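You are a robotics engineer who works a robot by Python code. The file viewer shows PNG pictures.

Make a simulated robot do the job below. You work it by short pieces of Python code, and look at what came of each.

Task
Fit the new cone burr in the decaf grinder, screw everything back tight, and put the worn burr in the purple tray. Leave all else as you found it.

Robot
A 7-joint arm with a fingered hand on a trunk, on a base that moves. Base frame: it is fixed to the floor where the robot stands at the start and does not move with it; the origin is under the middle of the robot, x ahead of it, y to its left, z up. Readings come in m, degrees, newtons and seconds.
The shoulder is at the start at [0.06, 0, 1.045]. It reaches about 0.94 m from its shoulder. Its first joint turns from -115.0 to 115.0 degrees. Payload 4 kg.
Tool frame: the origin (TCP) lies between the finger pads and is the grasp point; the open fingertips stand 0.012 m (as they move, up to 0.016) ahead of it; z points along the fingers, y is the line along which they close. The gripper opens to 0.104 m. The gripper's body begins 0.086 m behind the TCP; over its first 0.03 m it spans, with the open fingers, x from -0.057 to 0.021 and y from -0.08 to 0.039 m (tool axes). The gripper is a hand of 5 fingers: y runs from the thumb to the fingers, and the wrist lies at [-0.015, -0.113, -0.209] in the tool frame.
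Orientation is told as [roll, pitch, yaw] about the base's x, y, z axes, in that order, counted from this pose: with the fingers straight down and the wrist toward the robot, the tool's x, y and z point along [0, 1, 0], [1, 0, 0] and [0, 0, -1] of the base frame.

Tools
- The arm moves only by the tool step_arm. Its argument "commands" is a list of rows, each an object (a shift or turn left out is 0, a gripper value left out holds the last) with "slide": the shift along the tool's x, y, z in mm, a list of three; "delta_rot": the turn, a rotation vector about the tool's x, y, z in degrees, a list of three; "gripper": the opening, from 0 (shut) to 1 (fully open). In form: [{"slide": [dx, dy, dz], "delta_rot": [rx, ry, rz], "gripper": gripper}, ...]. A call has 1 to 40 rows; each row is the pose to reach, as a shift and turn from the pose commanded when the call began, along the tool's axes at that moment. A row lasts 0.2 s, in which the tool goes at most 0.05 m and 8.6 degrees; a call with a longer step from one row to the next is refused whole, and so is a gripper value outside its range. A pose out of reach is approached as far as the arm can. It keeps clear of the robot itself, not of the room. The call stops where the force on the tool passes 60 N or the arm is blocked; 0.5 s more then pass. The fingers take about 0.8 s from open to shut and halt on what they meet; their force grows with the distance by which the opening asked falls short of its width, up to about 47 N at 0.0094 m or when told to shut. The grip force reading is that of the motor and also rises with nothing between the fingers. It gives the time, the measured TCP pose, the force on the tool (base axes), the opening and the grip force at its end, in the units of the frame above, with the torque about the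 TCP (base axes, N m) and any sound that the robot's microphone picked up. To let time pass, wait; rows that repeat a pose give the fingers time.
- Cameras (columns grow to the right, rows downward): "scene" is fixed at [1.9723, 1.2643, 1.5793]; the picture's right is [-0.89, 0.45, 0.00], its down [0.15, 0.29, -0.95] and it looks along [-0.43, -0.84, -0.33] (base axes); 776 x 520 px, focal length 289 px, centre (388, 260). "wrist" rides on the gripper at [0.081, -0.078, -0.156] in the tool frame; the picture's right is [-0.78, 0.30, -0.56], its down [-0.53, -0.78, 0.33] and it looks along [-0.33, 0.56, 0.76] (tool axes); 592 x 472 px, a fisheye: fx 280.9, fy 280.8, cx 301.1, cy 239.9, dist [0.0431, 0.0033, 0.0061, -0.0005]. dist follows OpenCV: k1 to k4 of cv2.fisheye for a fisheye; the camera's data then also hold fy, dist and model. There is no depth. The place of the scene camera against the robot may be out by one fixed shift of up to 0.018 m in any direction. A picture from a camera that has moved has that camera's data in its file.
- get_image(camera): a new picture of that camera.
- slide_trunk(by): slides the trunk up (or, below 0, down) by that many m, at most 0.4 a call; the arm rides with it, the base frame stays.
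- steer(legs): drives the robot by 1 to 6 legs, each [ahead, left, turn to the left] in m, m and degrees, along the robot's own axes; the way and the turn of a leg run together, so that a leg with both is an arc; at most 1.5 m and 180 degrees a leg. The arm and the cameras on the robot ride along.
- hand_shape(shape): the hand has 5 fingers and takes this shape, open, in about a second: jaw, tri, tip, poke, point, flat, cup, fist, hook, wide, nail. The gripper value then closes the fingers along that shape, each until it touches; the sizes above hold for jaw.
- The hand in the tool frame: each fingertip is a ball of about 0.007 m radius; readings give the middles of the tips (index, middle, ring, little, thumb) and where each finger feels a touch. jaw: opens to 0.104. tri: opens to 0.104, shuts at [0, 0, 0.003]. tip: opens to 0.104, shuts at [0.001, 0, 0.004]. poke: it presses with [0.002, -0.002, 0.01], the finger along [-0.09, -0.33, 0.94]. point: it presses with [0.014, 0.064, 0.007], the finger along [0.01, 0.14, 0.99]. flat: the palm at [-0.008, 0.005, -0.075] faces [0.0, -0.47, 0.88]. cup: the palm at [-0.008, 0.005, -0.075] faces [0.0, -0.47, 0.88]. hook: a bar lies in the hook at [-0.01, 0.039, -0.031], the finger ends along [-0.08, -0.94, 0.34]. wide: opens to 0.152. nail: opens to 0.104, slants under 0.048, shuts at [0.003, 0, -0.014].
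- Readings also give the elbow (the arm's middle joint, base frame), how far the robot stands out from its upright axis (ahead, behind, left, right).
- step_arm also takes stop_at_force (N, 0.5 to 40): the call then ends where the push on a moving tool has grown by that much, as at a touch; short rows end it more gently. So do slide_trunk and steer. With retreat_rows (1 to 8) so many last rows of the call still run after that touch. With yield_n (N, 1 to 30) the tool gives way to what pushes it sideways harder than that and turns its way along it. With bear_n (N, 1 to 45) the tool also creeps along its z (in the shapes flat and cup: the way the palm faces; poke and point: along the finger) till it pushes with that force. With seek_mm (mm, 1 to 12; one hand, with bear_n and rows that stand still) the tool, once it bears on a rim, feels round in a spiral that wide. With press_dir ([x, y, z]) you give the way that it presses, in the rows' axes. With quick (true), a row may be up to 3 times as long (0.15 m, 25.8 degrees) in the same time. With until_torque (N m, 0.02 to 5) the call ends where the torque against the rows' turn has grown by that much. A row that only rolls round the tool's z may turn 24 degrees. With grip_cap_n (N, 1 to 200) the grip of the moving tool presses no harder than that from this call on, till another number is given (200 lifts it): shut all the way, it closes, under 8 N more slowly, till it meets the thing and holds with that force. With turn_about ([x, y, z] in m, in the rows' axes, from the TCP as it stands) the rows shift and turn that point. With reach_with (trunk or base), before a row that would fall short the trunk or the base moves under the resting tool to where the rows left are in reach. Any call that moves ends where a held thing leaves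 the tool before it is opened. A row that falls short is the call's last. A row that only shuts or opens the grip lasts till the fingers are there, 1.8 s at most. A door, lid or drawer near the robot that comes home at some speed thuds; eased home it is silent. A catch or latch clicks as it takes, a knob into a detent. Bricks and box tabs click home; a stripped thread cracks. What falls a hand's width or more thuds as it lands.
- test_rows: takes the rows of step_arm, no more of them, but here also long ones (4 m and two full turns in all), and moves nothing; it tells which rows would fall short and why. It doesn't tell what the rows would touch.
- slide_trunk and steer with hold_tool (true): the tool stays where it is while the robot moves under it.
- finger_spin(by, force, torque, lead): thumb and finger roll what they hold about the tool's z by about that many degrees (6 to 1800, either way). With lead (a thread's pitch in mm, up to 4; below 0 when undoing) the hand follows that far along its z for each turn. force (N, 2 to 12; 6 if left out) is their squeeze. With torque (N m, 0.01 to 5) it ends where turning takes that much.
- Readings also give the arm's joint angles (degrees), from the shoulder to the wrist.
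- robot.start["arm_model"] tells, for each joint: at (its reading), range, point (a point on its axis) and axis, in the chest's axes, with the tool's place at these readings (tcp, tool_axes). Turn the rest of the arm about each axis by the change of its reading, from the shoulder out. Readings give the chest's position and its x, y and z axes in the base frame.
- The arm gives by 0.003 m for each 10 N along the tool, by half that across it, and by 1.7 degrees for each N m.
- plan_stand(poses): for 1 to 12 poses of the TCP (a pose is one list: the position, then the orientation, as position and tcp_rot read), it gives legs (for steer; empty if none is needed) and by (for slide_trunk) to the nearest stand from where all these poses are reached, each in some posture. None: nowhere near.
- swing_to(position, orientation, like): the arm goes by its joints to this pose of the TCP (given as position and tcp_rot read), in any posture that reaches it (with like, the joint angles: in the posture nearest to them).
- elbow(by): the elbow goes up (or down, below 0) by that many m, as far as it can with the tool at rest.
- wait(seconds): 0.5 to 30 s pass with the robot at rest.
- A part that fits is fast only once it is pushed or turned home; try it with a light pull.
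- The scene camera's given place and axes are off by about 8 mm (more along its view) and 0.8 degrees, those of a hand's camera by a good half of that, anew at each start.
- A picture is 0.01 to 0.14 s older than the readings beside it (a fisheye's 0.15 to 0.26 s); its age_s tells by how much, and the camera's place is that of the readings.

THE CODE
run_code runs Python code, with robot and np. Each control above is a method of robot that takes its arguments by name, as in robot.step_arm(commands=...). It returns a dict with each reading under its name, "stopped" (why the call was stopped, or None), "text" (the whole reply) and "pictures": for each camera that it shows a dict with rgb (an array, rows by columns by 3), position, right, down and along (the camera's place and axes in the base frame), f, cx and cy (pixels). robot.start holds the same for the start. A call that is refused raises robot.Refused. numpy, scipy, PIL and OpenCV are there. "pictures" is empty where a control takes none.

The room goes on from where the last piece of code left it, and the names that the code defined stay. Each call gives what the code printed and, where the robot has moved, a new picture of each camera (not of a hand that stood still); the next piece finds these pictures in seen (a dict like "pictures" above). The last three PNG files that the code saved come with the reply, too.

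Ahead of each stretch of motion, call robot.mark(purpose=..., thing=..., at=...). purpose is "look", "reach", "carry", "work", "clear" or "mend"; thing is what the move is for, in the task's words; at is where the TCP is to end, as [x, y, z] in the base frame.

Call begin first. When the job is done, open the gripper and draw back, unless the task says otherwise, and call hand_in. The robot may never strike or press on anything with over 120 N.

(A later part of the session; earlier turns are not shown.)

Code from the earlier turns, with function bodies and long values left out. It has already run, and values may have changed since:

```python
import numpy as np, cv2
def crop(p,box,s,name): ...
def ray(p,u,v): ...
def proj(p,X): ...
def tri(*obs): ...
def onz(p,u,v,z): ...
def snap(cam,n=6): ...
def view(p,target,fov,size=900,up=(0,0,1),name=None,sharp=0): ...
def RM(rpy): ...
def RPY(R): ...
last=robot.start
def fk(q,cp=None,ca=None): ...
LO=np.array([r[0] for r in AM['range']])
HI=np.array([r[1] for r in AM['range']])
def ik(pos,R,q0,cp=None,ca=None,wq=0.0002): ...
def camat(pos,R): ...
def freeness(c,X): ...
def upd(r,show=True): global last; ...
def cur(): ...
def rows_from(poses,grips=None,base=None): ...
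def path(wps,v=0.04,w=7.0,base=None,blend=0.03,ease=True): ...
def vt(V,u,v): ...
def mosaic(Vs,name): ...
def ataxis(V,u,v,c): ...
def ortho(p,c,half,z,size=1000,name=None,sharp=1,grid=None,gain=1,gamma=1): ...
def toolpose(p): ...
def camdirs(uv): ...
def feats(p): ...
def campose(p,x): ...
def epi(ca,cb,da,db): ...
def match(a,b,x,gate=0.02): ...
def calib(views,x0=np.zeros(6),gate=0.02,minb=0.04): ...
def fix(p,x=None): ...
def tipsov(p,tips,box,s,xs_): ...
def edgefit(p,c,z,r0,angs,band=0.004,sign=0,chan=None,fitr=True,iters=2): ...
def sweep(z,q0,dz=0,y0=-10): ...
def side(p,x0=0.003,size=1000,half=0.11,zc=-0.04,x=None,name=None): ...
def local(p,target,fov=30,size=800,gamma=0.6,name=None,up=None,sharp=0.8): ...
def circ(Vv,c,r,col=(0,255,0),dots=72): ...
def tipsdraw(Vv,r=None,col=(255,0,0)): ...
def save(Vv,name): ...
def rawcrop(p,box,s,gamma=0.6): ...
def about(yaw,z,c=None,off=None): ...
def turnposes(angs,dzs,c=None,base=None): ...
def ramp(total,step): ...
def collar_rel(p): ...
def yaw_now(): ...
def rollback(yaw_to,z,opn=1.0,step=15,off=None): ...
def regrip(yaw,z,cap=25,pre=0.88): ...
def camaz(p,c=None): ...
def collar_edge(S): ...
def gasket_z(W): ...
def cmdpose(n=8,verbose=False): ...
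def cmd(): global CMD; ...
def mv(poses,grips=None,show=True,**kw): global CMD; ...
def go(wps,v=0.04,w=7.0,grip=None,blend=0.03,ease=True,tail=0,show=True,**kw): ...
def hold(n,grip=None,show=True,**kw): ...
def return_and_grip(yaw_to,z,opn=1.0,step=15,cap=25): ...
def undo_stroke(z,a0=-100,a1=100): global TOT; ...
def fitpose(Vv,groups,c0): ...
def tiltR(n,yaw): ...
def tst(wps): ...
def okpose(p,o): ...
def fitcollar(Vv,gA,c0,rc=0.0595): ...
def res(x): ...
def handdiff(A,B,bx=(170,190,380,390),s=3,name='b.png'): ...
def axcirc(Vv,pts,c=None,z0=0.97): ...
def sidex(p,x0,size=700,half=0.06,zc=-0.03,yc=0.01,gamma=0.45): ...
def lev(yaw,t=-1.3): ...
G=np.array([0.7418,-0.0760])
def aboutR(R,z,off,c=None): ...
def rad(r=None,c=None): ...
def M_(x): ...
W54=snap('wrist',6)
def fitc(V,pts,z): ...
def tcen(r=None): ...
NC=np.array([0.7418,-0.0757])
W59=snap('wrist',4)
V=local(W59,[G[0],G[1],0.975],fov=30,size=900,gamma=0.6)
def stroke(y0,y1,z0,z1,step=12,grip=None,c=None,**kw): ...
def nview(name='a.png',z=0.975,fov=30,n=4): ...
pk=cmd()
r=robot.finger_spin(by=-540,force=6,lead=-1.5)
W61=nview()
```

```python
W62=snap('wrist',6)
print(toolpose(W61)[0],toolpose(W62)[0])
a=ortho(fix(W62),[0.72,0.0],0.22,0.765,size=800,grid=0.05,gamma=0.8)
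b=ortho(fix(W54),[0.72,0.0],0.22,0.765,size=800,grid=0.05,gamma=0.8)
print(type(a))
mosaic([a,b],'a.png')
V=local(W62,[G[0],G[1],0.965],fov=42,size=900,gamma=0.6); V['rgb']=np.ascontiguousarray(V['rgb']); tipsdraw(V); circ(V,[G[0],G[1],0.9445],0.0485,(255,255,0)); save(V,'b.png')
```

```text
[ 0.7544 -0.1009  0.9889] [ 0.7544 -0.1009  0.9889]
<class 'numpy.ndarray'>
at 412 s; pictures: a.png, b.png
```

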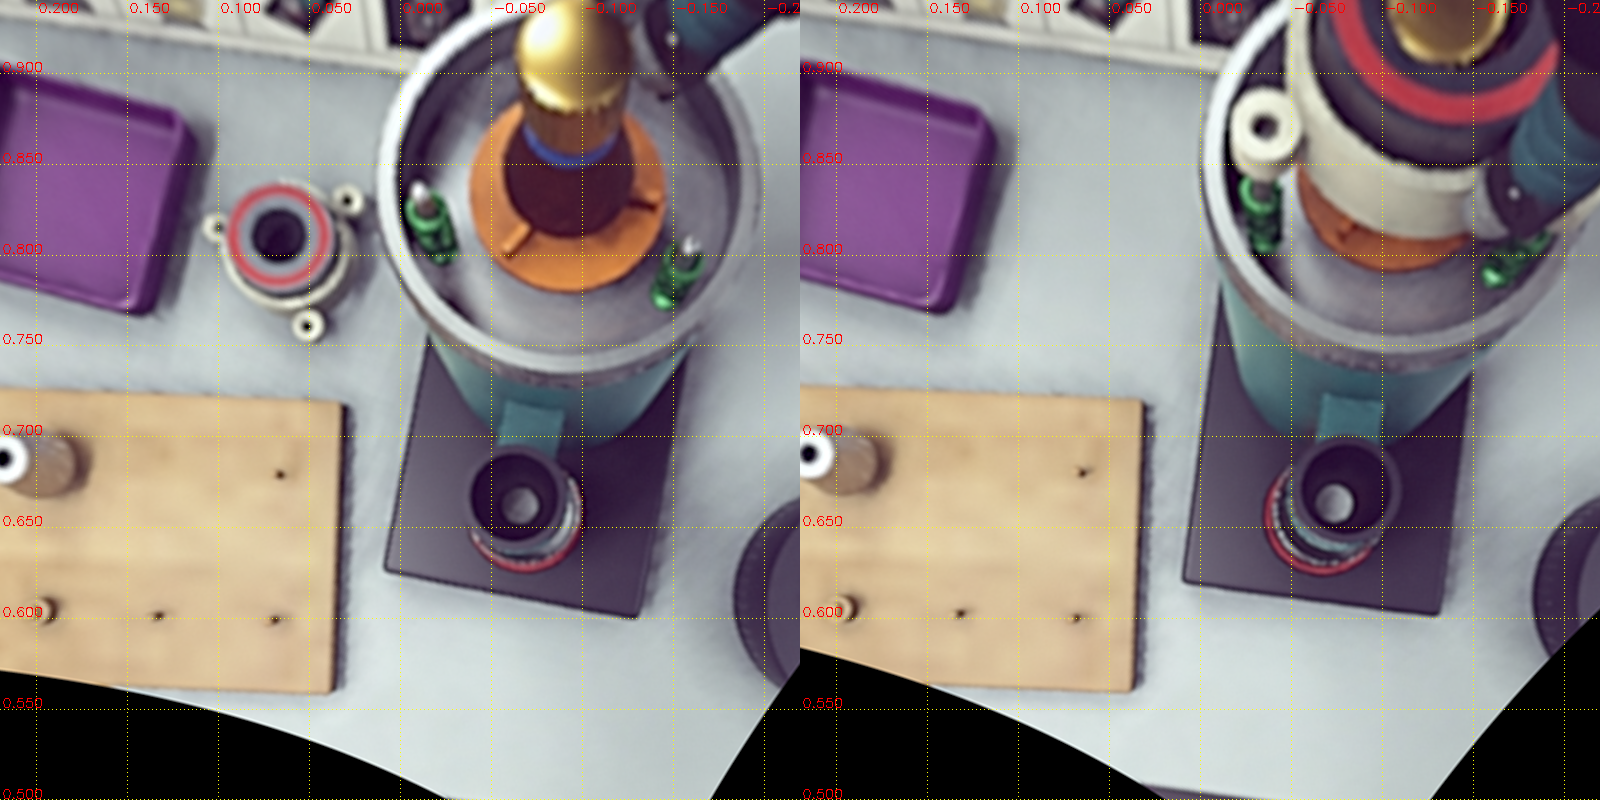

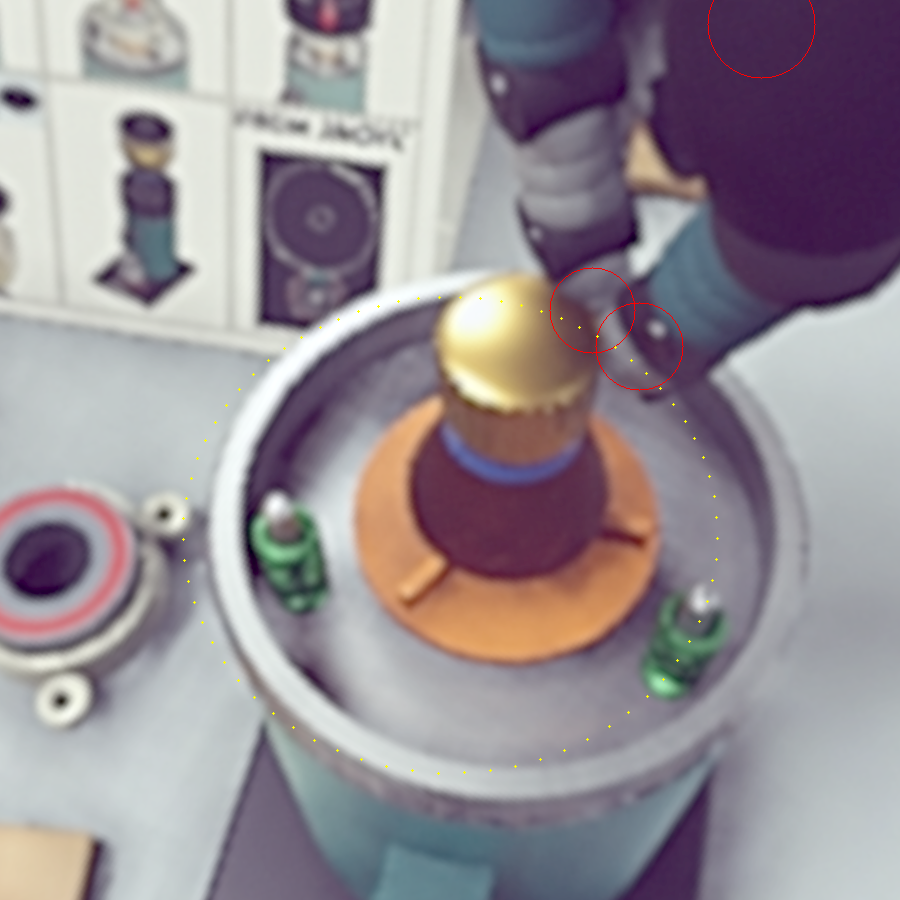

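```python
V=local(W62,[G[0],G[1],0.965],fov=42,size=900,gamma=0.6)
print('neck',fitc(V,[(243,520),(275,410),(400,320),(700,380),(772,500),(760,610),(640,740),(500,767),(350,720),(265,620)],0.9445))
print('sweeper',fitc(V,[(355,515),(385,600),(450,650),(515,661),(600,635),(650,570),(660,520),(630,440),(400,425)],0.9391))
print('nut',fitc(V,[(436,340),(460,290),(515,274),(575,295),(597,345),(570,395),(520,409),(465,390)],0.992))
p0,Rq=cmd(); print(p0,RPY(Rq))
robot.mark(purpose='mend',thing='cap nut of the cone burr',at=[0.746,-0.088,1.03])
Rn=M_(lev(25,0))
go([(p0+[0.004,-0.005,0.002],Rq),(p0+[0.004,-0.005,0.025],Rq),([0.745,-0.087,1.03],Rn)],v=0.012,blend=0.004,show=False)
upd(robot.hand_shape(shape='tri'),False); CMD=None; print(last['text'])
W63=snap('wrist',6)
V=local(W63,[0.744,-0.085,0.965],fov=34,size=1000,gamma=0.6,name='a.png')
```

```text
neck (array([ 0.7422, -0.0864,  0.048 ]), array([ 0.1,  0.8, -0.7, -0.4,  0.7,  0. , -0.1, -0.4,  0. , -0.2]))
sweeper (array([ 0.7436, -0.0867,  0.0286]), array([-0. , -0.2,  0.3,  0.2,  0.1, -0.5, -0.2,  0.5, -0.1]))
nut (array([ 0.7455, -0.0858,  0.0123]), array([-0.2,  0.2,  0. ,  0. , -0.3,  0.2,  0.2, -0.2]))
[ 0.7527 -0.1002  0.9891] [ 0.0735 -0.5788 32.7125]
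clock: 414.9
position: [0.7461, -0.0881, 1.0287]
tcp_rot: [0.0, 0.0, 24.9]
force: [0.1, -0.3, -0.4]
moment: [0.02, 0.0, 0.01]
opening: 0.0957
gripper_force: 0.0
shape: tri
fingertips: [[0.0075, 0.0529, 0.0048], [-0.0098, 0.0539, 0.004], [-0.0253, -0.0069, -0.0557], [-0.0353, -0.0087, -0.0624], [0.0001, -0.057, 0.0025]]
joint angles: [25.3, 33.4, 9.6, 91.5, 37.3, 32.8, -71.1]
elbow: [0.3655, -0.0823, 1.4382]
trunk travel left (down, up): [-0.725, 0.265]
robot x, y, heading: [0.131, 0.0033, -0.1]
stands out: [0.69, 0.276, 0.276, 0.276]
chest position: [0.1333, 0.001, 1.1455]
chest axes: [[1.0, 0.0008, -0.0016], [-0.0008, 1.0, -0.0001], [0.0016, 0.0001, 1.0]]
at 415 s; pictures: scene, wrist, a.png
```

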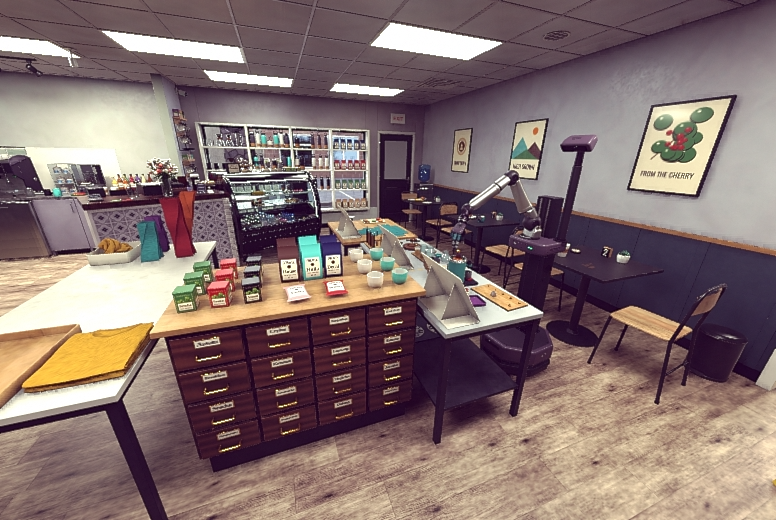

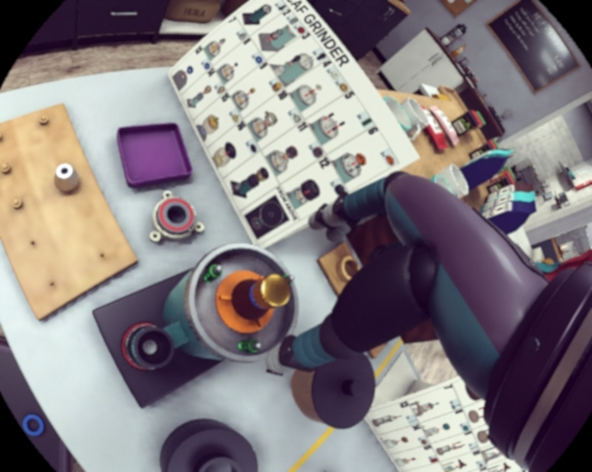

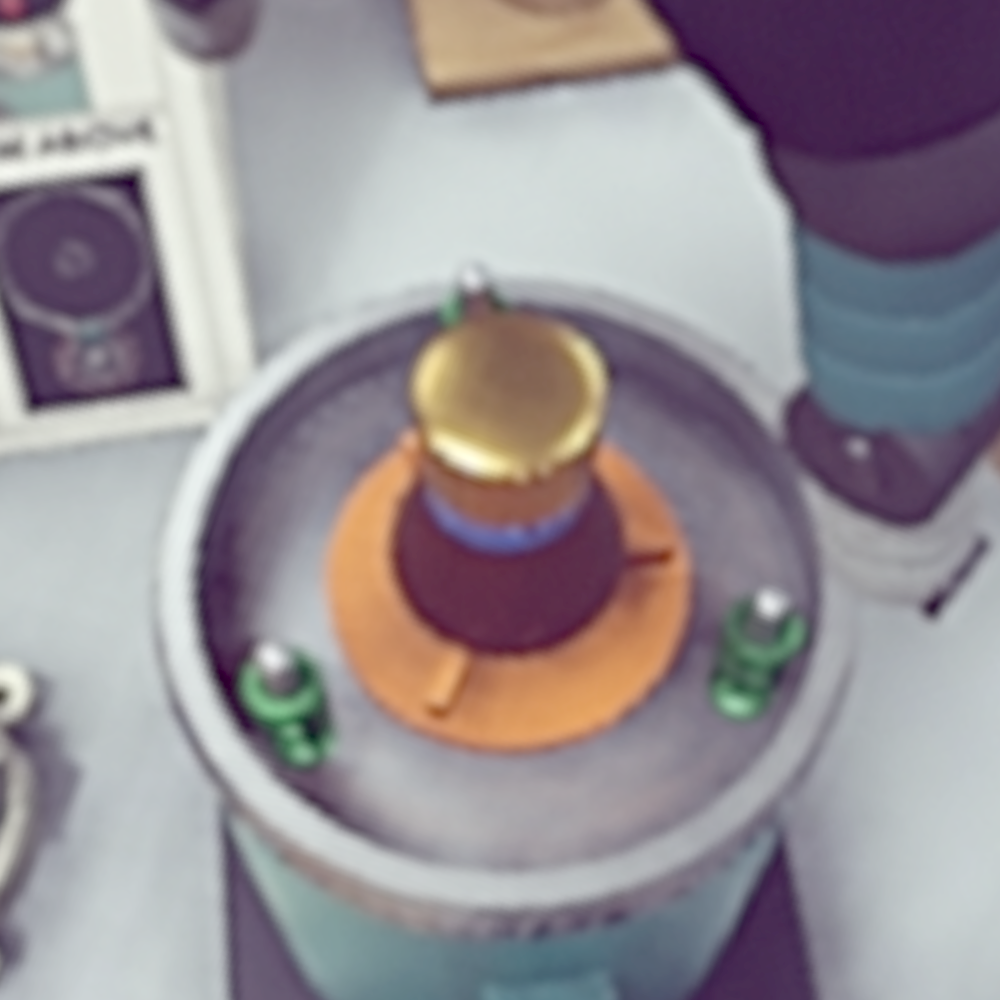

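```python
V=local(W63,[0.744,-0.085,0.965],fov=34,size=1000,gamma=0.6)
print('neck',fitc(V,[(197,590),(235,455),(370,330),(620,315),(770,420),(820,570),(770,740),(620,855),(510,870),(360,840),(235,725)],0.9445))
print('sweeper',fitc(V,[(327,585),(360,680),(440,738),(510,750),(600,727),(670,655),(692,575),(655,480),(365,480)],0.9391))
print('nut',fitc(V,[(412,392),(440,335),(510,308),(585,338),(609,390),(575,460),(510,484),(445,460)],0.992))
for uv in [(271,658),(771,603),(472,278)]: print(np.round(onz(V,*uv,0.962),4))
print(LO,HI)
c=[0.7435,-0.086]
for sgn in (-1,1):
    print(sgn,tst([([c[0],c[1],0.988],M_(lev(y,0))) for y in np.arange(25,sgn*101,sgn*12.5)]))
```

```text
neck (array([ 0.7438, -0.0866,  0.049 ]), array([-0.2, -0.7, -0. ,  0.7,  0.5, -0.7, -0.6,  0.3, -0. ,  0.6,  0.2]))
sweeper (array([ 0.7439, -0.0864,  0.0291]), array([-0.2,  0.1,  0.2,  0.2,  0. , -0.5,  0. ,  0.3, -0.1]))
nut (array([ 0.7451, -0.0868,  0.0131]), array([-0.2, -0.1,  0.3,  0. , -0.2, -0.2,  0.4, -0. ]))
[ 0.7314 -0.0473  0.962 ]
[ 0.7179 -0.1172  0.962 ]
[ 0.7848 -0.0934  0.962 ]
[-112.  -18. -147.    2. -164. -115. -172.] [112. 155. 147. 152. 164. 115. 172.]
-1 every row is in reach
1 every row is in reach
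at 415 s; pictures: scene, wrist
```

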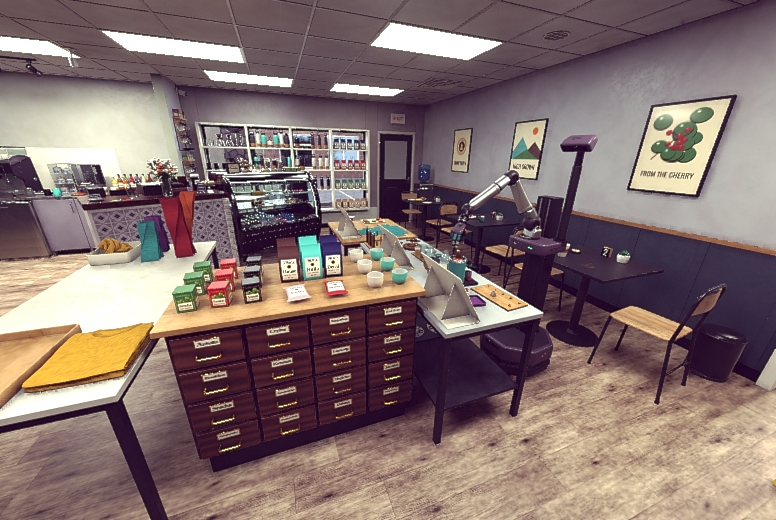

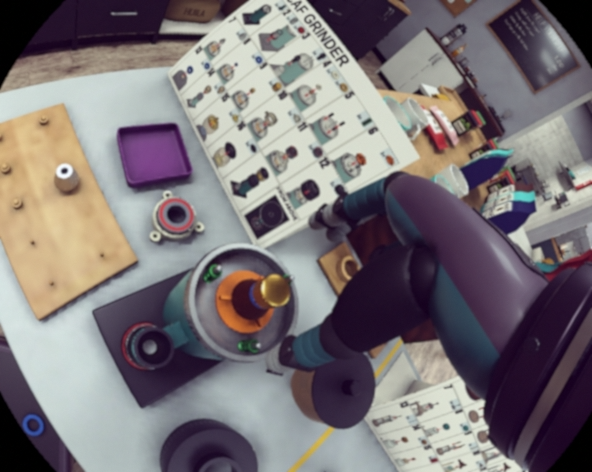

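```python
G=np.array([0.7442,-0.0863]); NC=G.copy()
zn=0.9885
robot.mark(purpose='reach',thing='cap nut of the cone burr',at=[NC[0],NC[1],zn])
a=np.array(ramp(120,8.4)); p0=cmd()[0]
poses=[(np.r_[p0[:2]+(NC-p0[:2])*f, p0[2]+(zn-p0[2])*f],M_(lev(25-120*f,0))) for f in a]
mv(poses,grips=[0.9-0.52*min(1,1.2*f) for f in a],show=False); rad(); print(last['joint angles'])
hold(2,grip=0.0,grip_cap_n=13,show=False); rad(); print(tcen())
W64=nview()
```

```text
I r=0.0295 z=0.9864 | M r=0.0294 z=0.9864 | R r=0.0254 z=1.0446 | L r=0.0358 z=1.0521 | T r=0.0281 z=0.9862
    position: [0.7445, -0.087, 0.9897]
    force: [0.3, 0.5, 0.0]
    moment: [0.04, -0.01, -0.04]
    opening: 0.039
    gripper_force: 0.0
[-39.6, 70.9, -74.4, 76.3, 31.3, 66.1, 73.7]
I r=0.0157 z=0.9841 | M r=0.0159 z=0.9835 | R r=0.0258 z=1.0459 | L r=0.0359 z=1.0530 | T r=0.0180 z=0.9845
    position: [0.7449, -0.0856, 0.988]
    force: [0.5, -1.1, 0.0]
    mean force: [0.08, -0.39, 0.12]
    moment: [-0.01, 0.0, -0.02]
    opening: 0.0166
    gripper_force: 9.0
    touch: [[0.0064, 0.0079, 0.0041], [-0.007, 0.0091, 0.0037], -, -, [-0.001, -0.0132, 0.002]]
[[ 0.7506 -0.094   0.9839]
 [ 0.7371 -0.0941  0.9844]
 [ 0.745  -0.0724  0.9859]]
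at 421 s; pictures: scene, wrist, a.png
```

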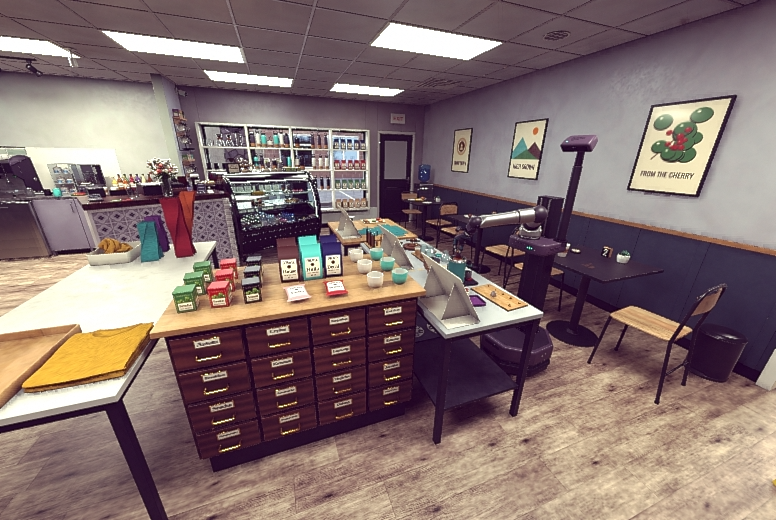

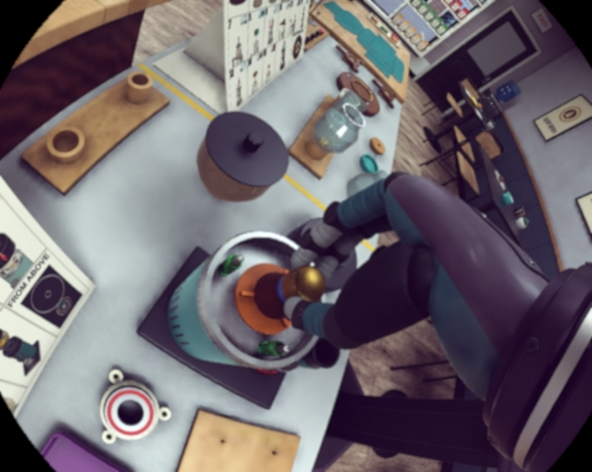

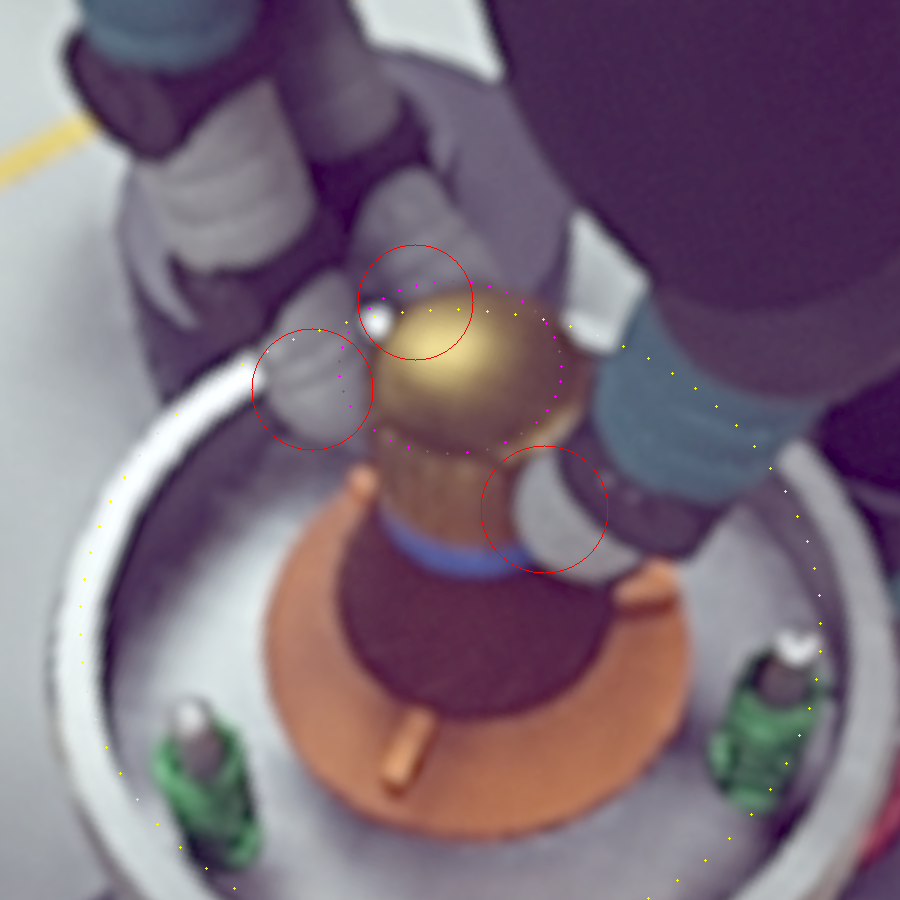

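```python
def stroke(y0,y1,z0,z1,step=8.4,grip=None,c=None,off=(0,0),extra=[],**kw):
    c=NC if c is None else c
    a=np.array(ramp(abs(y1-y0),step)); poses=[]
    for f in a:
        Ry=M_(lev(y0+(y1-y0)*f,0))
        poses.append((np.array([c[0],c[1],z0+(z1-z0)*f])-Ry[:,0]*off[0]-Ry[:,1]*off[1],Ry))
    for dz in extra: poses.append((poses[len(a)-1][0]+[0,0,dz],poses[len(a)-1][1]))
    return mv(poses,grips=None if grip is None else ([grip]*len(poses) if np.isscalar(grip) else grip(len(poses))),show=False,**kw)
NC=np.array([0.7442,-0.0855])
robot.mark(purpose='work',thing='cap nut of the cone burr',at=[NC[0],NC[1],zn+0.003])
stroke(-95,90,zn,zn+0.0008,off=(0,-0.0008),extra=[0.001,0.002,0.002,0.002]); rad(); print(last['stopped'],last['joint angles']); print(tcen())
W65=nview()
```

```text
I r=0.0165 z=0.9862 | M r=0.0174 z=0.9873 | R r=0.0244 z=1.0561 | L r=0.0358 z=1.0599 | T r=0.0151 z=0.9868
    position: [0.7436, -0.0843, 0.99]
    force: [-1.7, 2.6, -3.9]
    mean force: [-1.1, 3.08, -3.45]
    moment: [0.05, -0.02, -0.03]
    opening: 0.0163
    gripper_force: 13.4
    touch: [[0.0053, 0.0086, 0.0022], [-0.0078, 0.009, 0.0032], -, -, [-0.0012, -0.0125, 0.0018]]
None [36.0, 57.9, 33.5, 61.8, 8.3, 75.0, -107.0]
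[[ 0.7383 -0.0757  0.9878]
 [ 0.7514 -0.0753  0.9868]
 [ 0.7448 -0.0968  0.9882]]
at 427 s; pictures: scene, wrist, a.png
```

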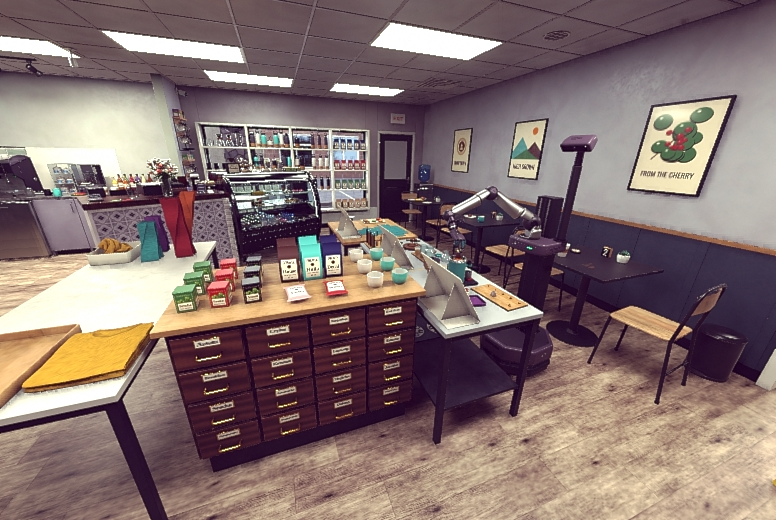

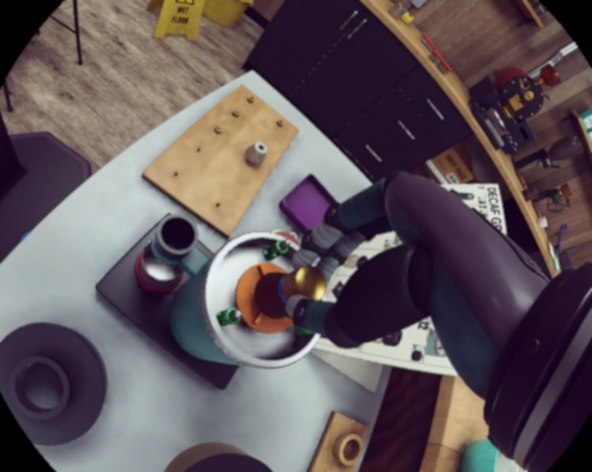

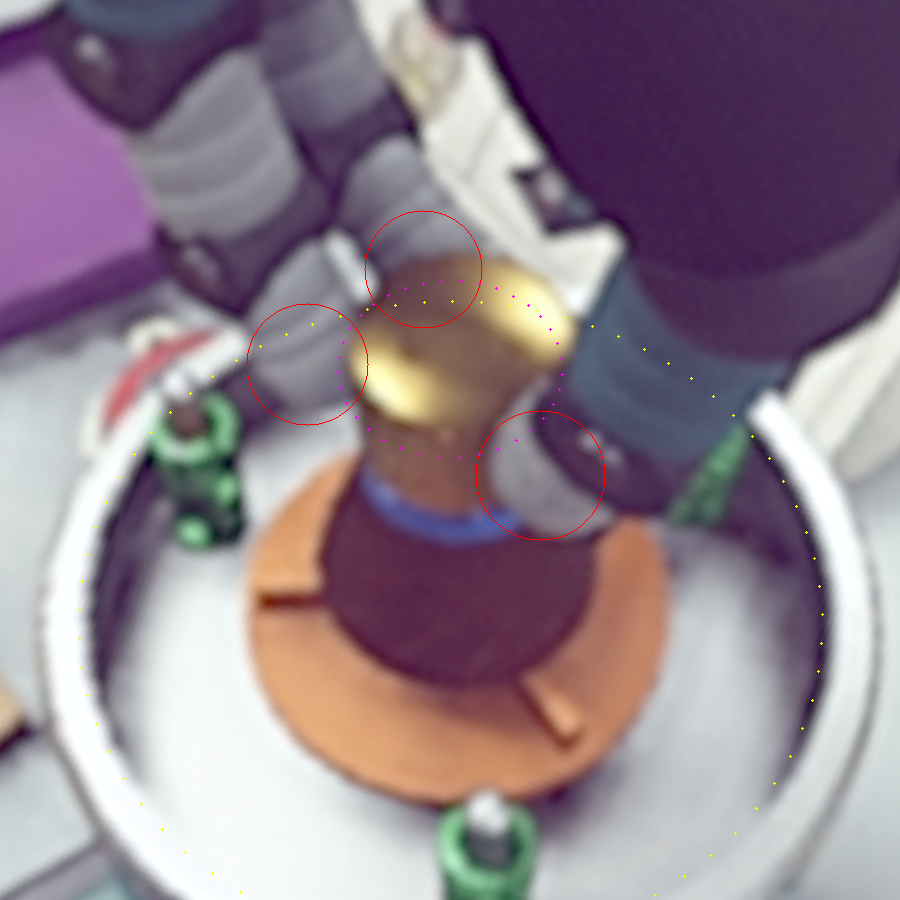

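```python
def roll(y0,y1,step=16,grip=None,**kw):
    p,_=cmd(); a=np.array(ramp(abs(y1-y0),step))
    poses=[(p.copy(),M_(lev(y0+(y1-y0)*f,0))) for f in a]
    return mv(poses,grips=None if grip is None else [grip]*len(poses),show=False,**kw)
def Fz(): return last.get('mean force',last['force'])[2]
NUT_T=0
def undo_once(z,pitch=1.25):
    robot.mark(purpose='work',thing='cap nut of the cone burr',at=[NC[0],NC[1],z+0.003])
    Ry=cmd()[1]
    mv([(np.r_[NC,z+0.0005],Ry),(np.r_[NC,z],Ry)],grips=[0.0,0.36],show=False)
    hold(1,grip=0.36,show=False)
    roll(90,-95,step=16,grip=0.36)
    hold(2,grip=0.0,grip_cap_n=13,show=False)
    t0=tcen()
    if t0 is None or len(t0)<3: print('bad grip'); rad(); return None
    stroke(-95,90,z,z+pitch*0.001*185/360,extra=[0.001,0.0022,0.0022,0.0022])
    print(last['clock'],last['position'],last.get('mean force'),last['opening'],last['stopped'],last['joint angles'])
    return Fz()
zn=0.9890
for k in range(2):
    f=undo_once(zn); NUT_T+=185; zn+=0.0006
    if f is None or f>-1.8: break
rad(); W66=nview()
```

```text
440.8 [0.7457, -0.0847, 0.9901] [-0.64, 3.19, -2.5] 0.0143 None [41.6, 62.7, 47.9, 61.1, -5.3, 75.4, -99.8]
455.3 [0.7445, -0.0859, 0.9901] [0.92, 5.5, -3.62] 0.0148 None [46.4, 68.6, 62.2, 61.1, -19.2, 77.1, -92.8]
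I r=0.0166 z=0.9867 | M r=0.0173 z=0.9864 | R r=0.0264 z=1.0542 | L r=0.0371 z=1.0614 | T r=0.0151 z=0.9870
    position: [0.7445, -0.0859, 0.9901]
    force: [0.3, 5.4, -4.6]
    mean force: [0.92, 5.5, -3.62]
    moment: [0.07, 0.06, -0.01]
    opening: 0.0148
    gripper_force: 13.1
    touch: [[0.0065, 0.0106, 0.0039], [-0.0059, 0.011, 0.0049], -, -, [-0.0012, -0.0106, 0.0025]]
at 455 s; pictures: scene, wrist, a.png
```

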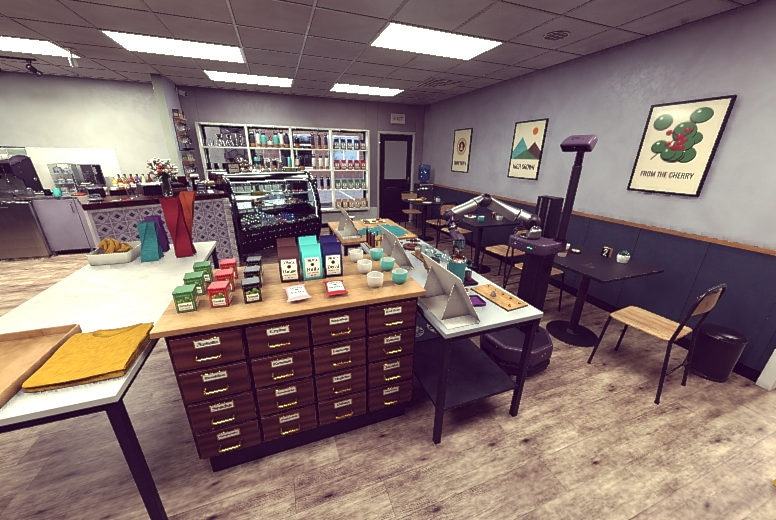

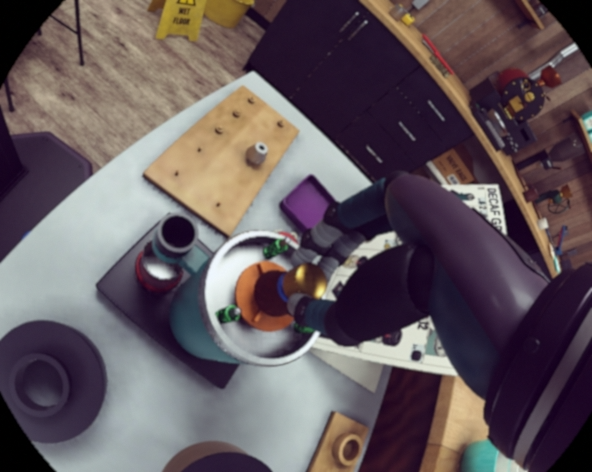

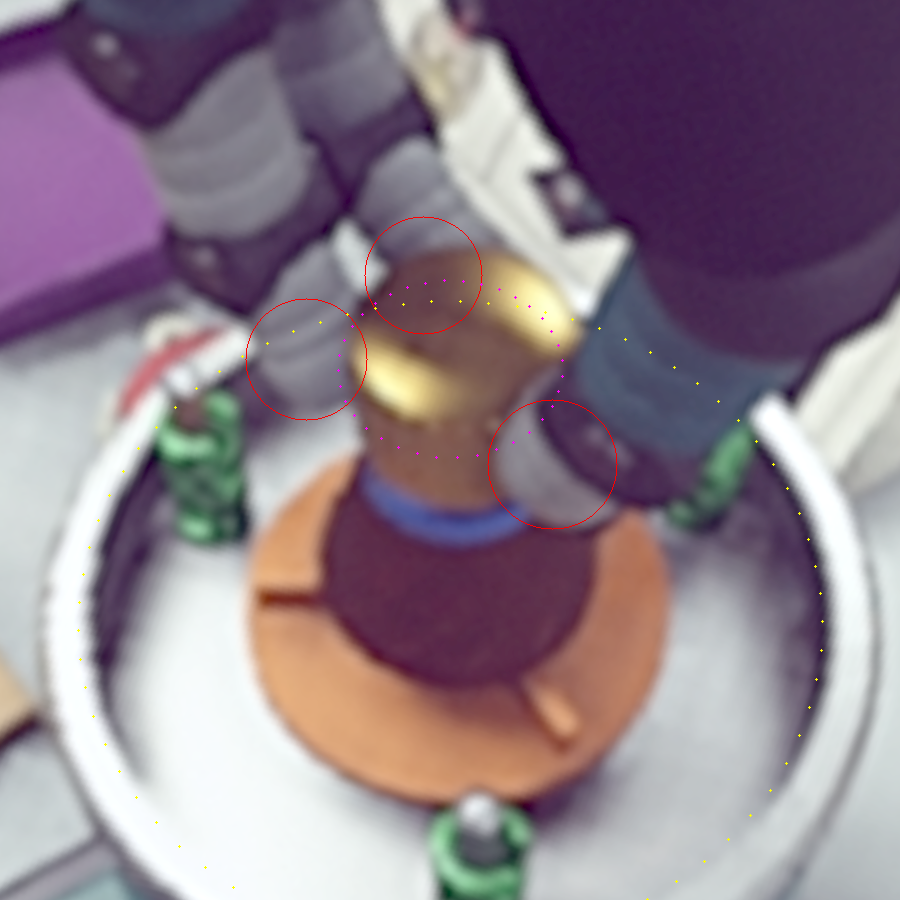

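```python
NC=np.array([0.7443,-0.0848])
zn=0.9895
for k in range(2):
    f=undo_once(zn); NUT_T+=185; zn+=0.0006
    if f is None or f>-1.8: break
rad(); W67=nview()
```

```text
470.1 [0.7447, -0.0875, 0.9897] [2.84, 1.0, -4.17] 0.0166 None [48.7, 73.0, 71.3, 61.5, -28.6, 78.6, -87.9]
484.1 [0.7457, -0.0863, 0.9912] [2.55, -0.23, -3.38] 0.0162 None [49.4, 76.1, 77.2, 61.5, -35.0, 80.5, -84.8]
I r=0.0169 z=0.9875 | M r=0.0180 z=0.9874 | R r=0.0263 z=1.0572 | L r=0.0387 z=1.0612 | T r=0.0153 z=0.9885
    position: [0.7457, -0.0863, 0.9912]
    force: [2.5, -0.4, -4.9]
    mean force: [2.55, -0.23, -3.38]
    moment: [0.01, -0.01, 0.01]
    opening: 0.0162
    gripper_force: 12.9
    touch: [[0.0057, 0.0119, 0.0041], [-0.0046, 0.0113, 0.0055], -, -, [-0.0012, -0.01, 0.0019]]
at 484 s; pictures: scene, wrist, a.png
```

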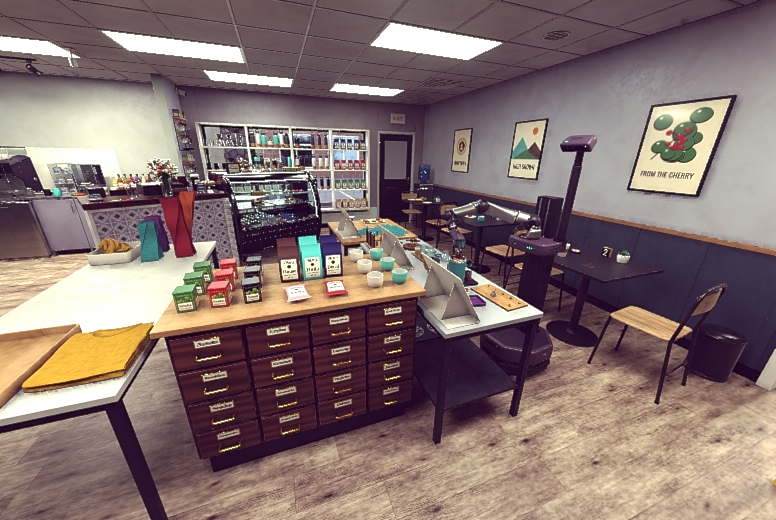

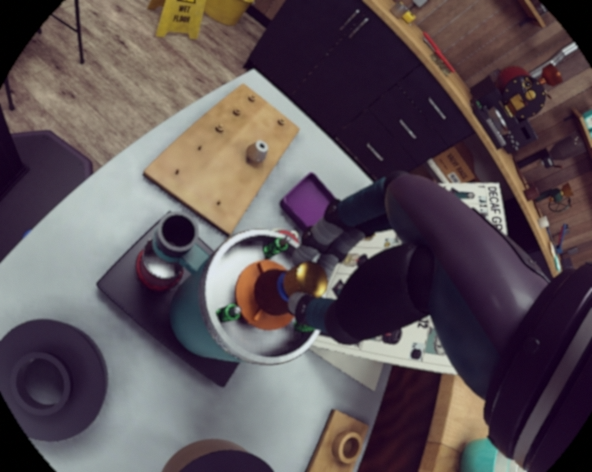

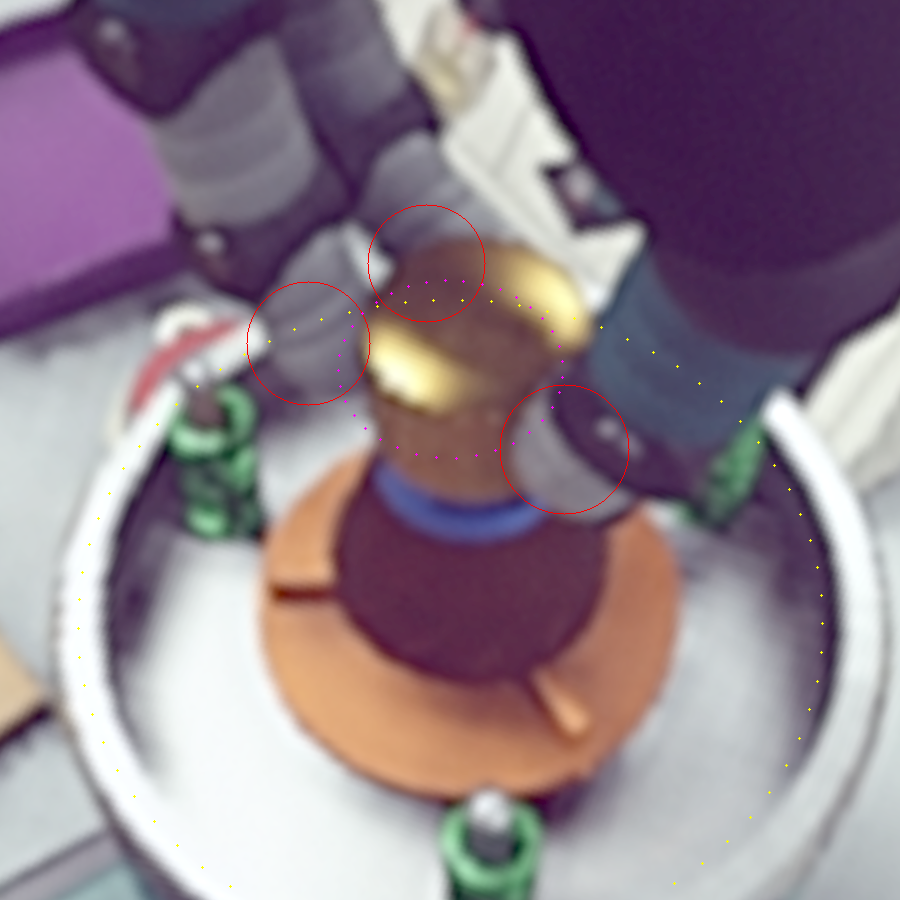

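```python
NC=np.array([0.7447,-0.0850])
zn=0.9903
for k in range(3):
    f=undo_once(zn,1.0); NUT_T+=185; zn+=0.0005
    if f is None or f>-1.8: break
print(NUT_T); rad(); W68=nview()
```

```text
498.6 [0.7454, -0.0855, 0.9907] [0.9, 3.33, -4.72] 0.0136 None [49.9, 78.3, 81.0, 61.3, -38.5, 82.0, -83.5]
513.5 [0.745, -0.0865, 0.9949] [1.17, 1.59, -1.05] 0.0158 None [49.9, 78.5, 81.6, 61.3, -39.3, 82.2, -82.9]
1110
I r=0.0170 z=0.9905 | M r=0.0177 z=0.9912 | R r=0.0258 z=1.0598 | L r=0.0381 z=1.0653 | T r=0.0162 z=0.9914
    position: [0.745, -0.0865, 0.9949]
    force: [1.3, 1.7, -0.3]
    mean force: [1.17, 1.59, -1.05]
    moment: [0.04, -0.03, -0.02]
    opening: 0.0158
    gripper_force: 12.4
    touch: [[0.0074, 0.0114, 0.0039], [-0.0057, 0.0107, 0.0048], -, -, [0.0005, -0.0112, 0.0026]]
at 513 s; pictures: scene, wrist, a.png
```

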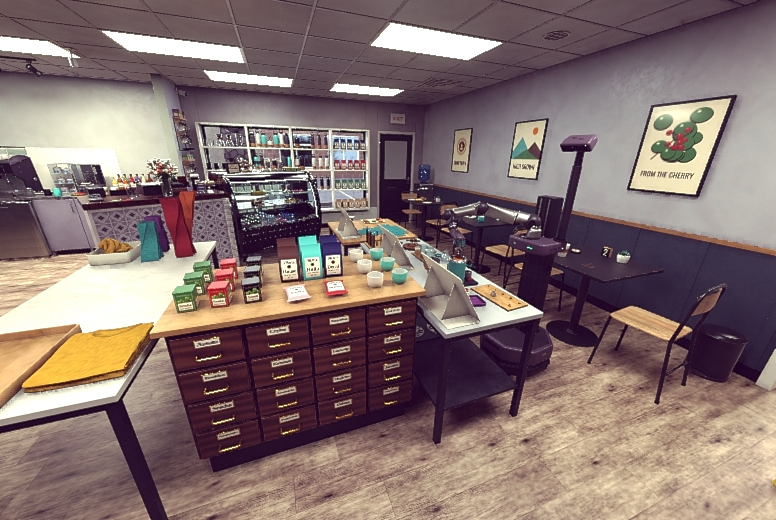

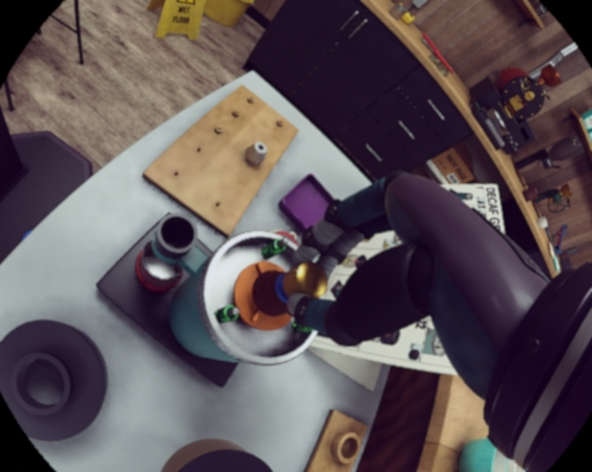

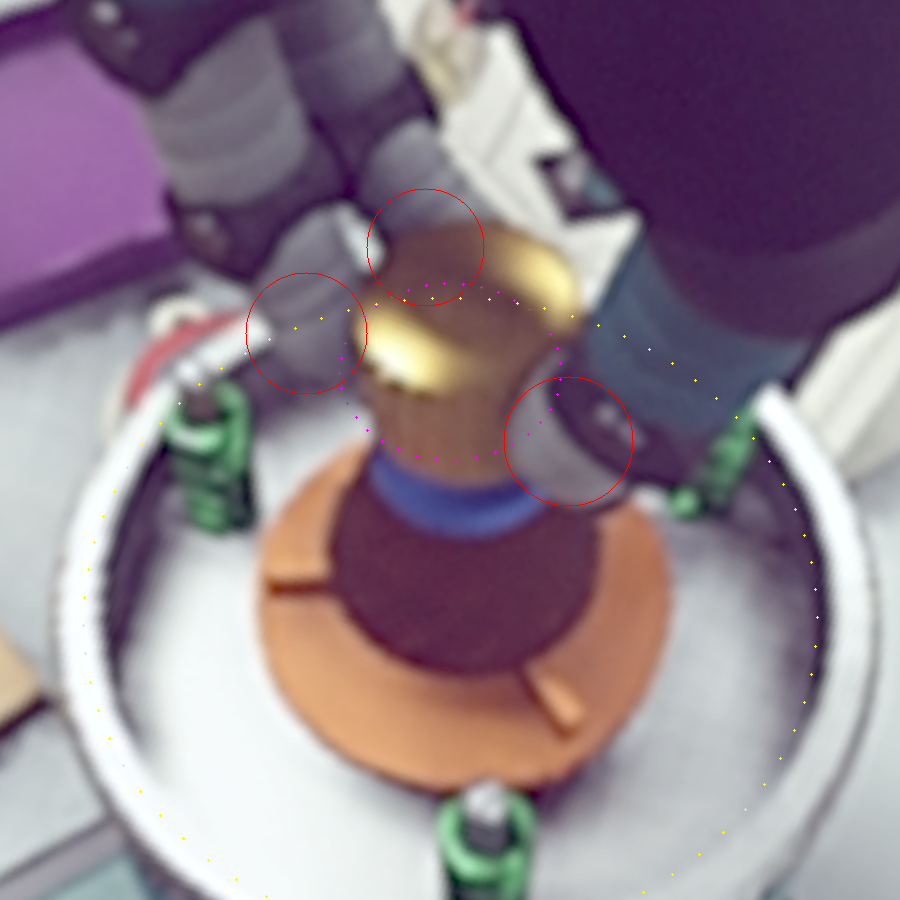

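```python
p0,Rq=cmd(); print(p0); NUTFREE=p0.copy(); WN=W68
robot.mark(purpose='carry',thing='cap nut of the cone burr',at=[0.645,0.102,0.787])
go([(p0+[0,0,0.012],Rq)],v=0.004,ease=False,stop_at_force=5,show=False); print(last['stopped'],last['force'])
if last['stopped'] is None:
    go([(p0+[0,0,0.03],Rq),([0.735,-0.06,1.04],M_(lev(45,0)))],v=0.015,w=8,blend=0.01,show=False); rad(); print(last['joint angles'])
W69=snap('wrist',8)
V=local(W69,[G[0],G[1],0.965],fov=24,size=1000,gamma=0.6,name='a.png')
```

```text
[ 0.7447 -0.085   0.9935]
None [-0.4, 0.7, -0.1]
I r=0.0451 z=1.0346 | M r=0.0312 z=1.0364 | R r=0.0089 z=1.1044 | L r=0.0133 z=1.1099 | T r=0.0276 z=1.0362
    position: [0.7345, -0.0583, 1.0395]
    force: [0.4, 0.3, 0.5]
    moment: [-0.03, 0.02, 0.0]
    opening: 0.0165
    gripper_force: 13.2
    touch: [[0.0063, 0.0113, 0.0033], [-0.0064, 0.01, 0.0047], -, -, [0.001, -0.0108, 0.0028]]
[61.3, 61.9, 77.2, 87.7, -41.2, 47.1, -33.5]
at 518 s; pictures: scene, wrist, a.png
```

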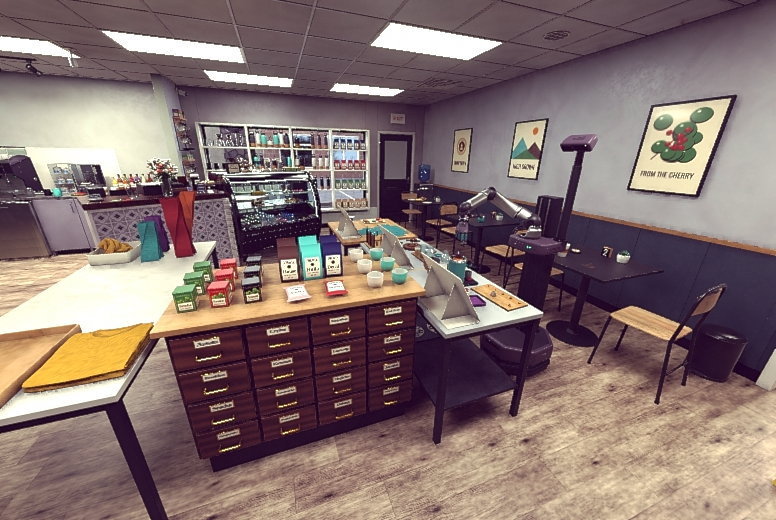

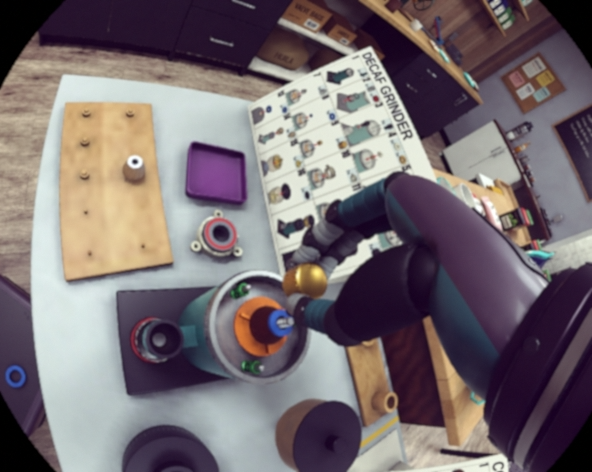

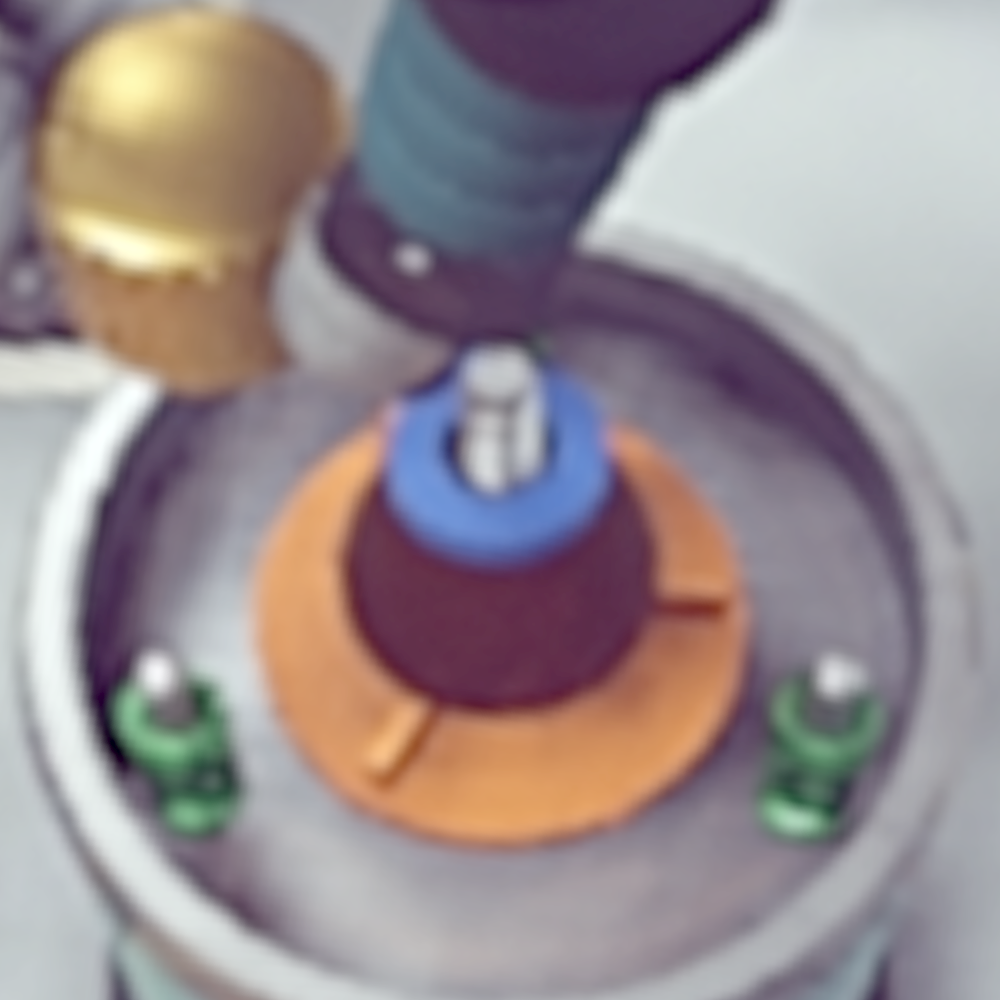

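```python
NUTP=np.array([0.645,0.102]); Rn=M_(lev(0,0))
go([([0.69,0.05,1.01],M_(lev(15,0))),([NUTP[0],NUTP[1],0.93],Rn),([NUTP[0],NUTP[1],0.798],Rn)],v=0.03,w=8,blend=0.04,show=False); rad(c=NUTP); print(last['stopped'],last['joint angles'])
W70=snap('wrist',6)
go([([NUTP[0],NUTP[1],0.780],Rn)],v=0.003,ease=False,stop_at_force=2.5,show=False); rad(c=NUTP); print(last['stopped'],cmd()[0])
W71=snap('wrist',6)
V=local(W71,[NUTP[0],NUTP[1],0.78],fov=40,size=900,gamma=0.7); V['rgb']=np.ascontiguousarray(V['rgb']); tipsdraw(V); save(V,'a.png')
```

```text
I r=0.0200 z=0.7923 | M r=0.0152 z=0.7942 | R r=0.0212 z=0.8621 | L r=0.0335 z=0.8676 | T r=0.0170 z=0.7939
    position: [0.6454, 0.1058, 0.7972]
    force: [0.4, 0.1, -0.1]
    moment: [0.02, 0.0, 0.01]
    opening: 0.0166
    gripper_force: 12.6
    touch: [[0.0056, 0.0115, 0.0039], [-0.0056, 0.0095, 0.0039], -, -, [-0.0001, -0.0118, 0.003]]
None [-46.1, 62.7, -35.1, 114.9, -21.0, -26.9, 58.7]
I r=0.0189 z=0.7805 | M r=0.0167 z=0.7824 | R r=0.0235 z=0.8503 | L r=0.0358 z=0.8558 | T r=0.0148 z=0.7824
    position: [0.6457, 0.1034, 0.7854]
    force: [1.0, 0.0, 0.2]
    moment: [0.0, 0.0, 0.01]
    opening: 0.0161
    gripper_force: 13.2
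    touch: [[0.0062, 0.0112, 0.0042], [-0.0063, 0.0084, 0.0039], -, -, [0.0006, -0.0106, 0.0033]]
    stopped in row 7: the force on the tool changed by as much as was asked; the commanded pose now lies on the row's line, as far along as the tool got
stopped in row 7: the force on the tool changed by as much as was asked; the commanded pose now lies on the row's line, as far along as the tool got [0.6454 0.102  0.7839]
at 524 s; pictures: scene, wrist, a.png
```

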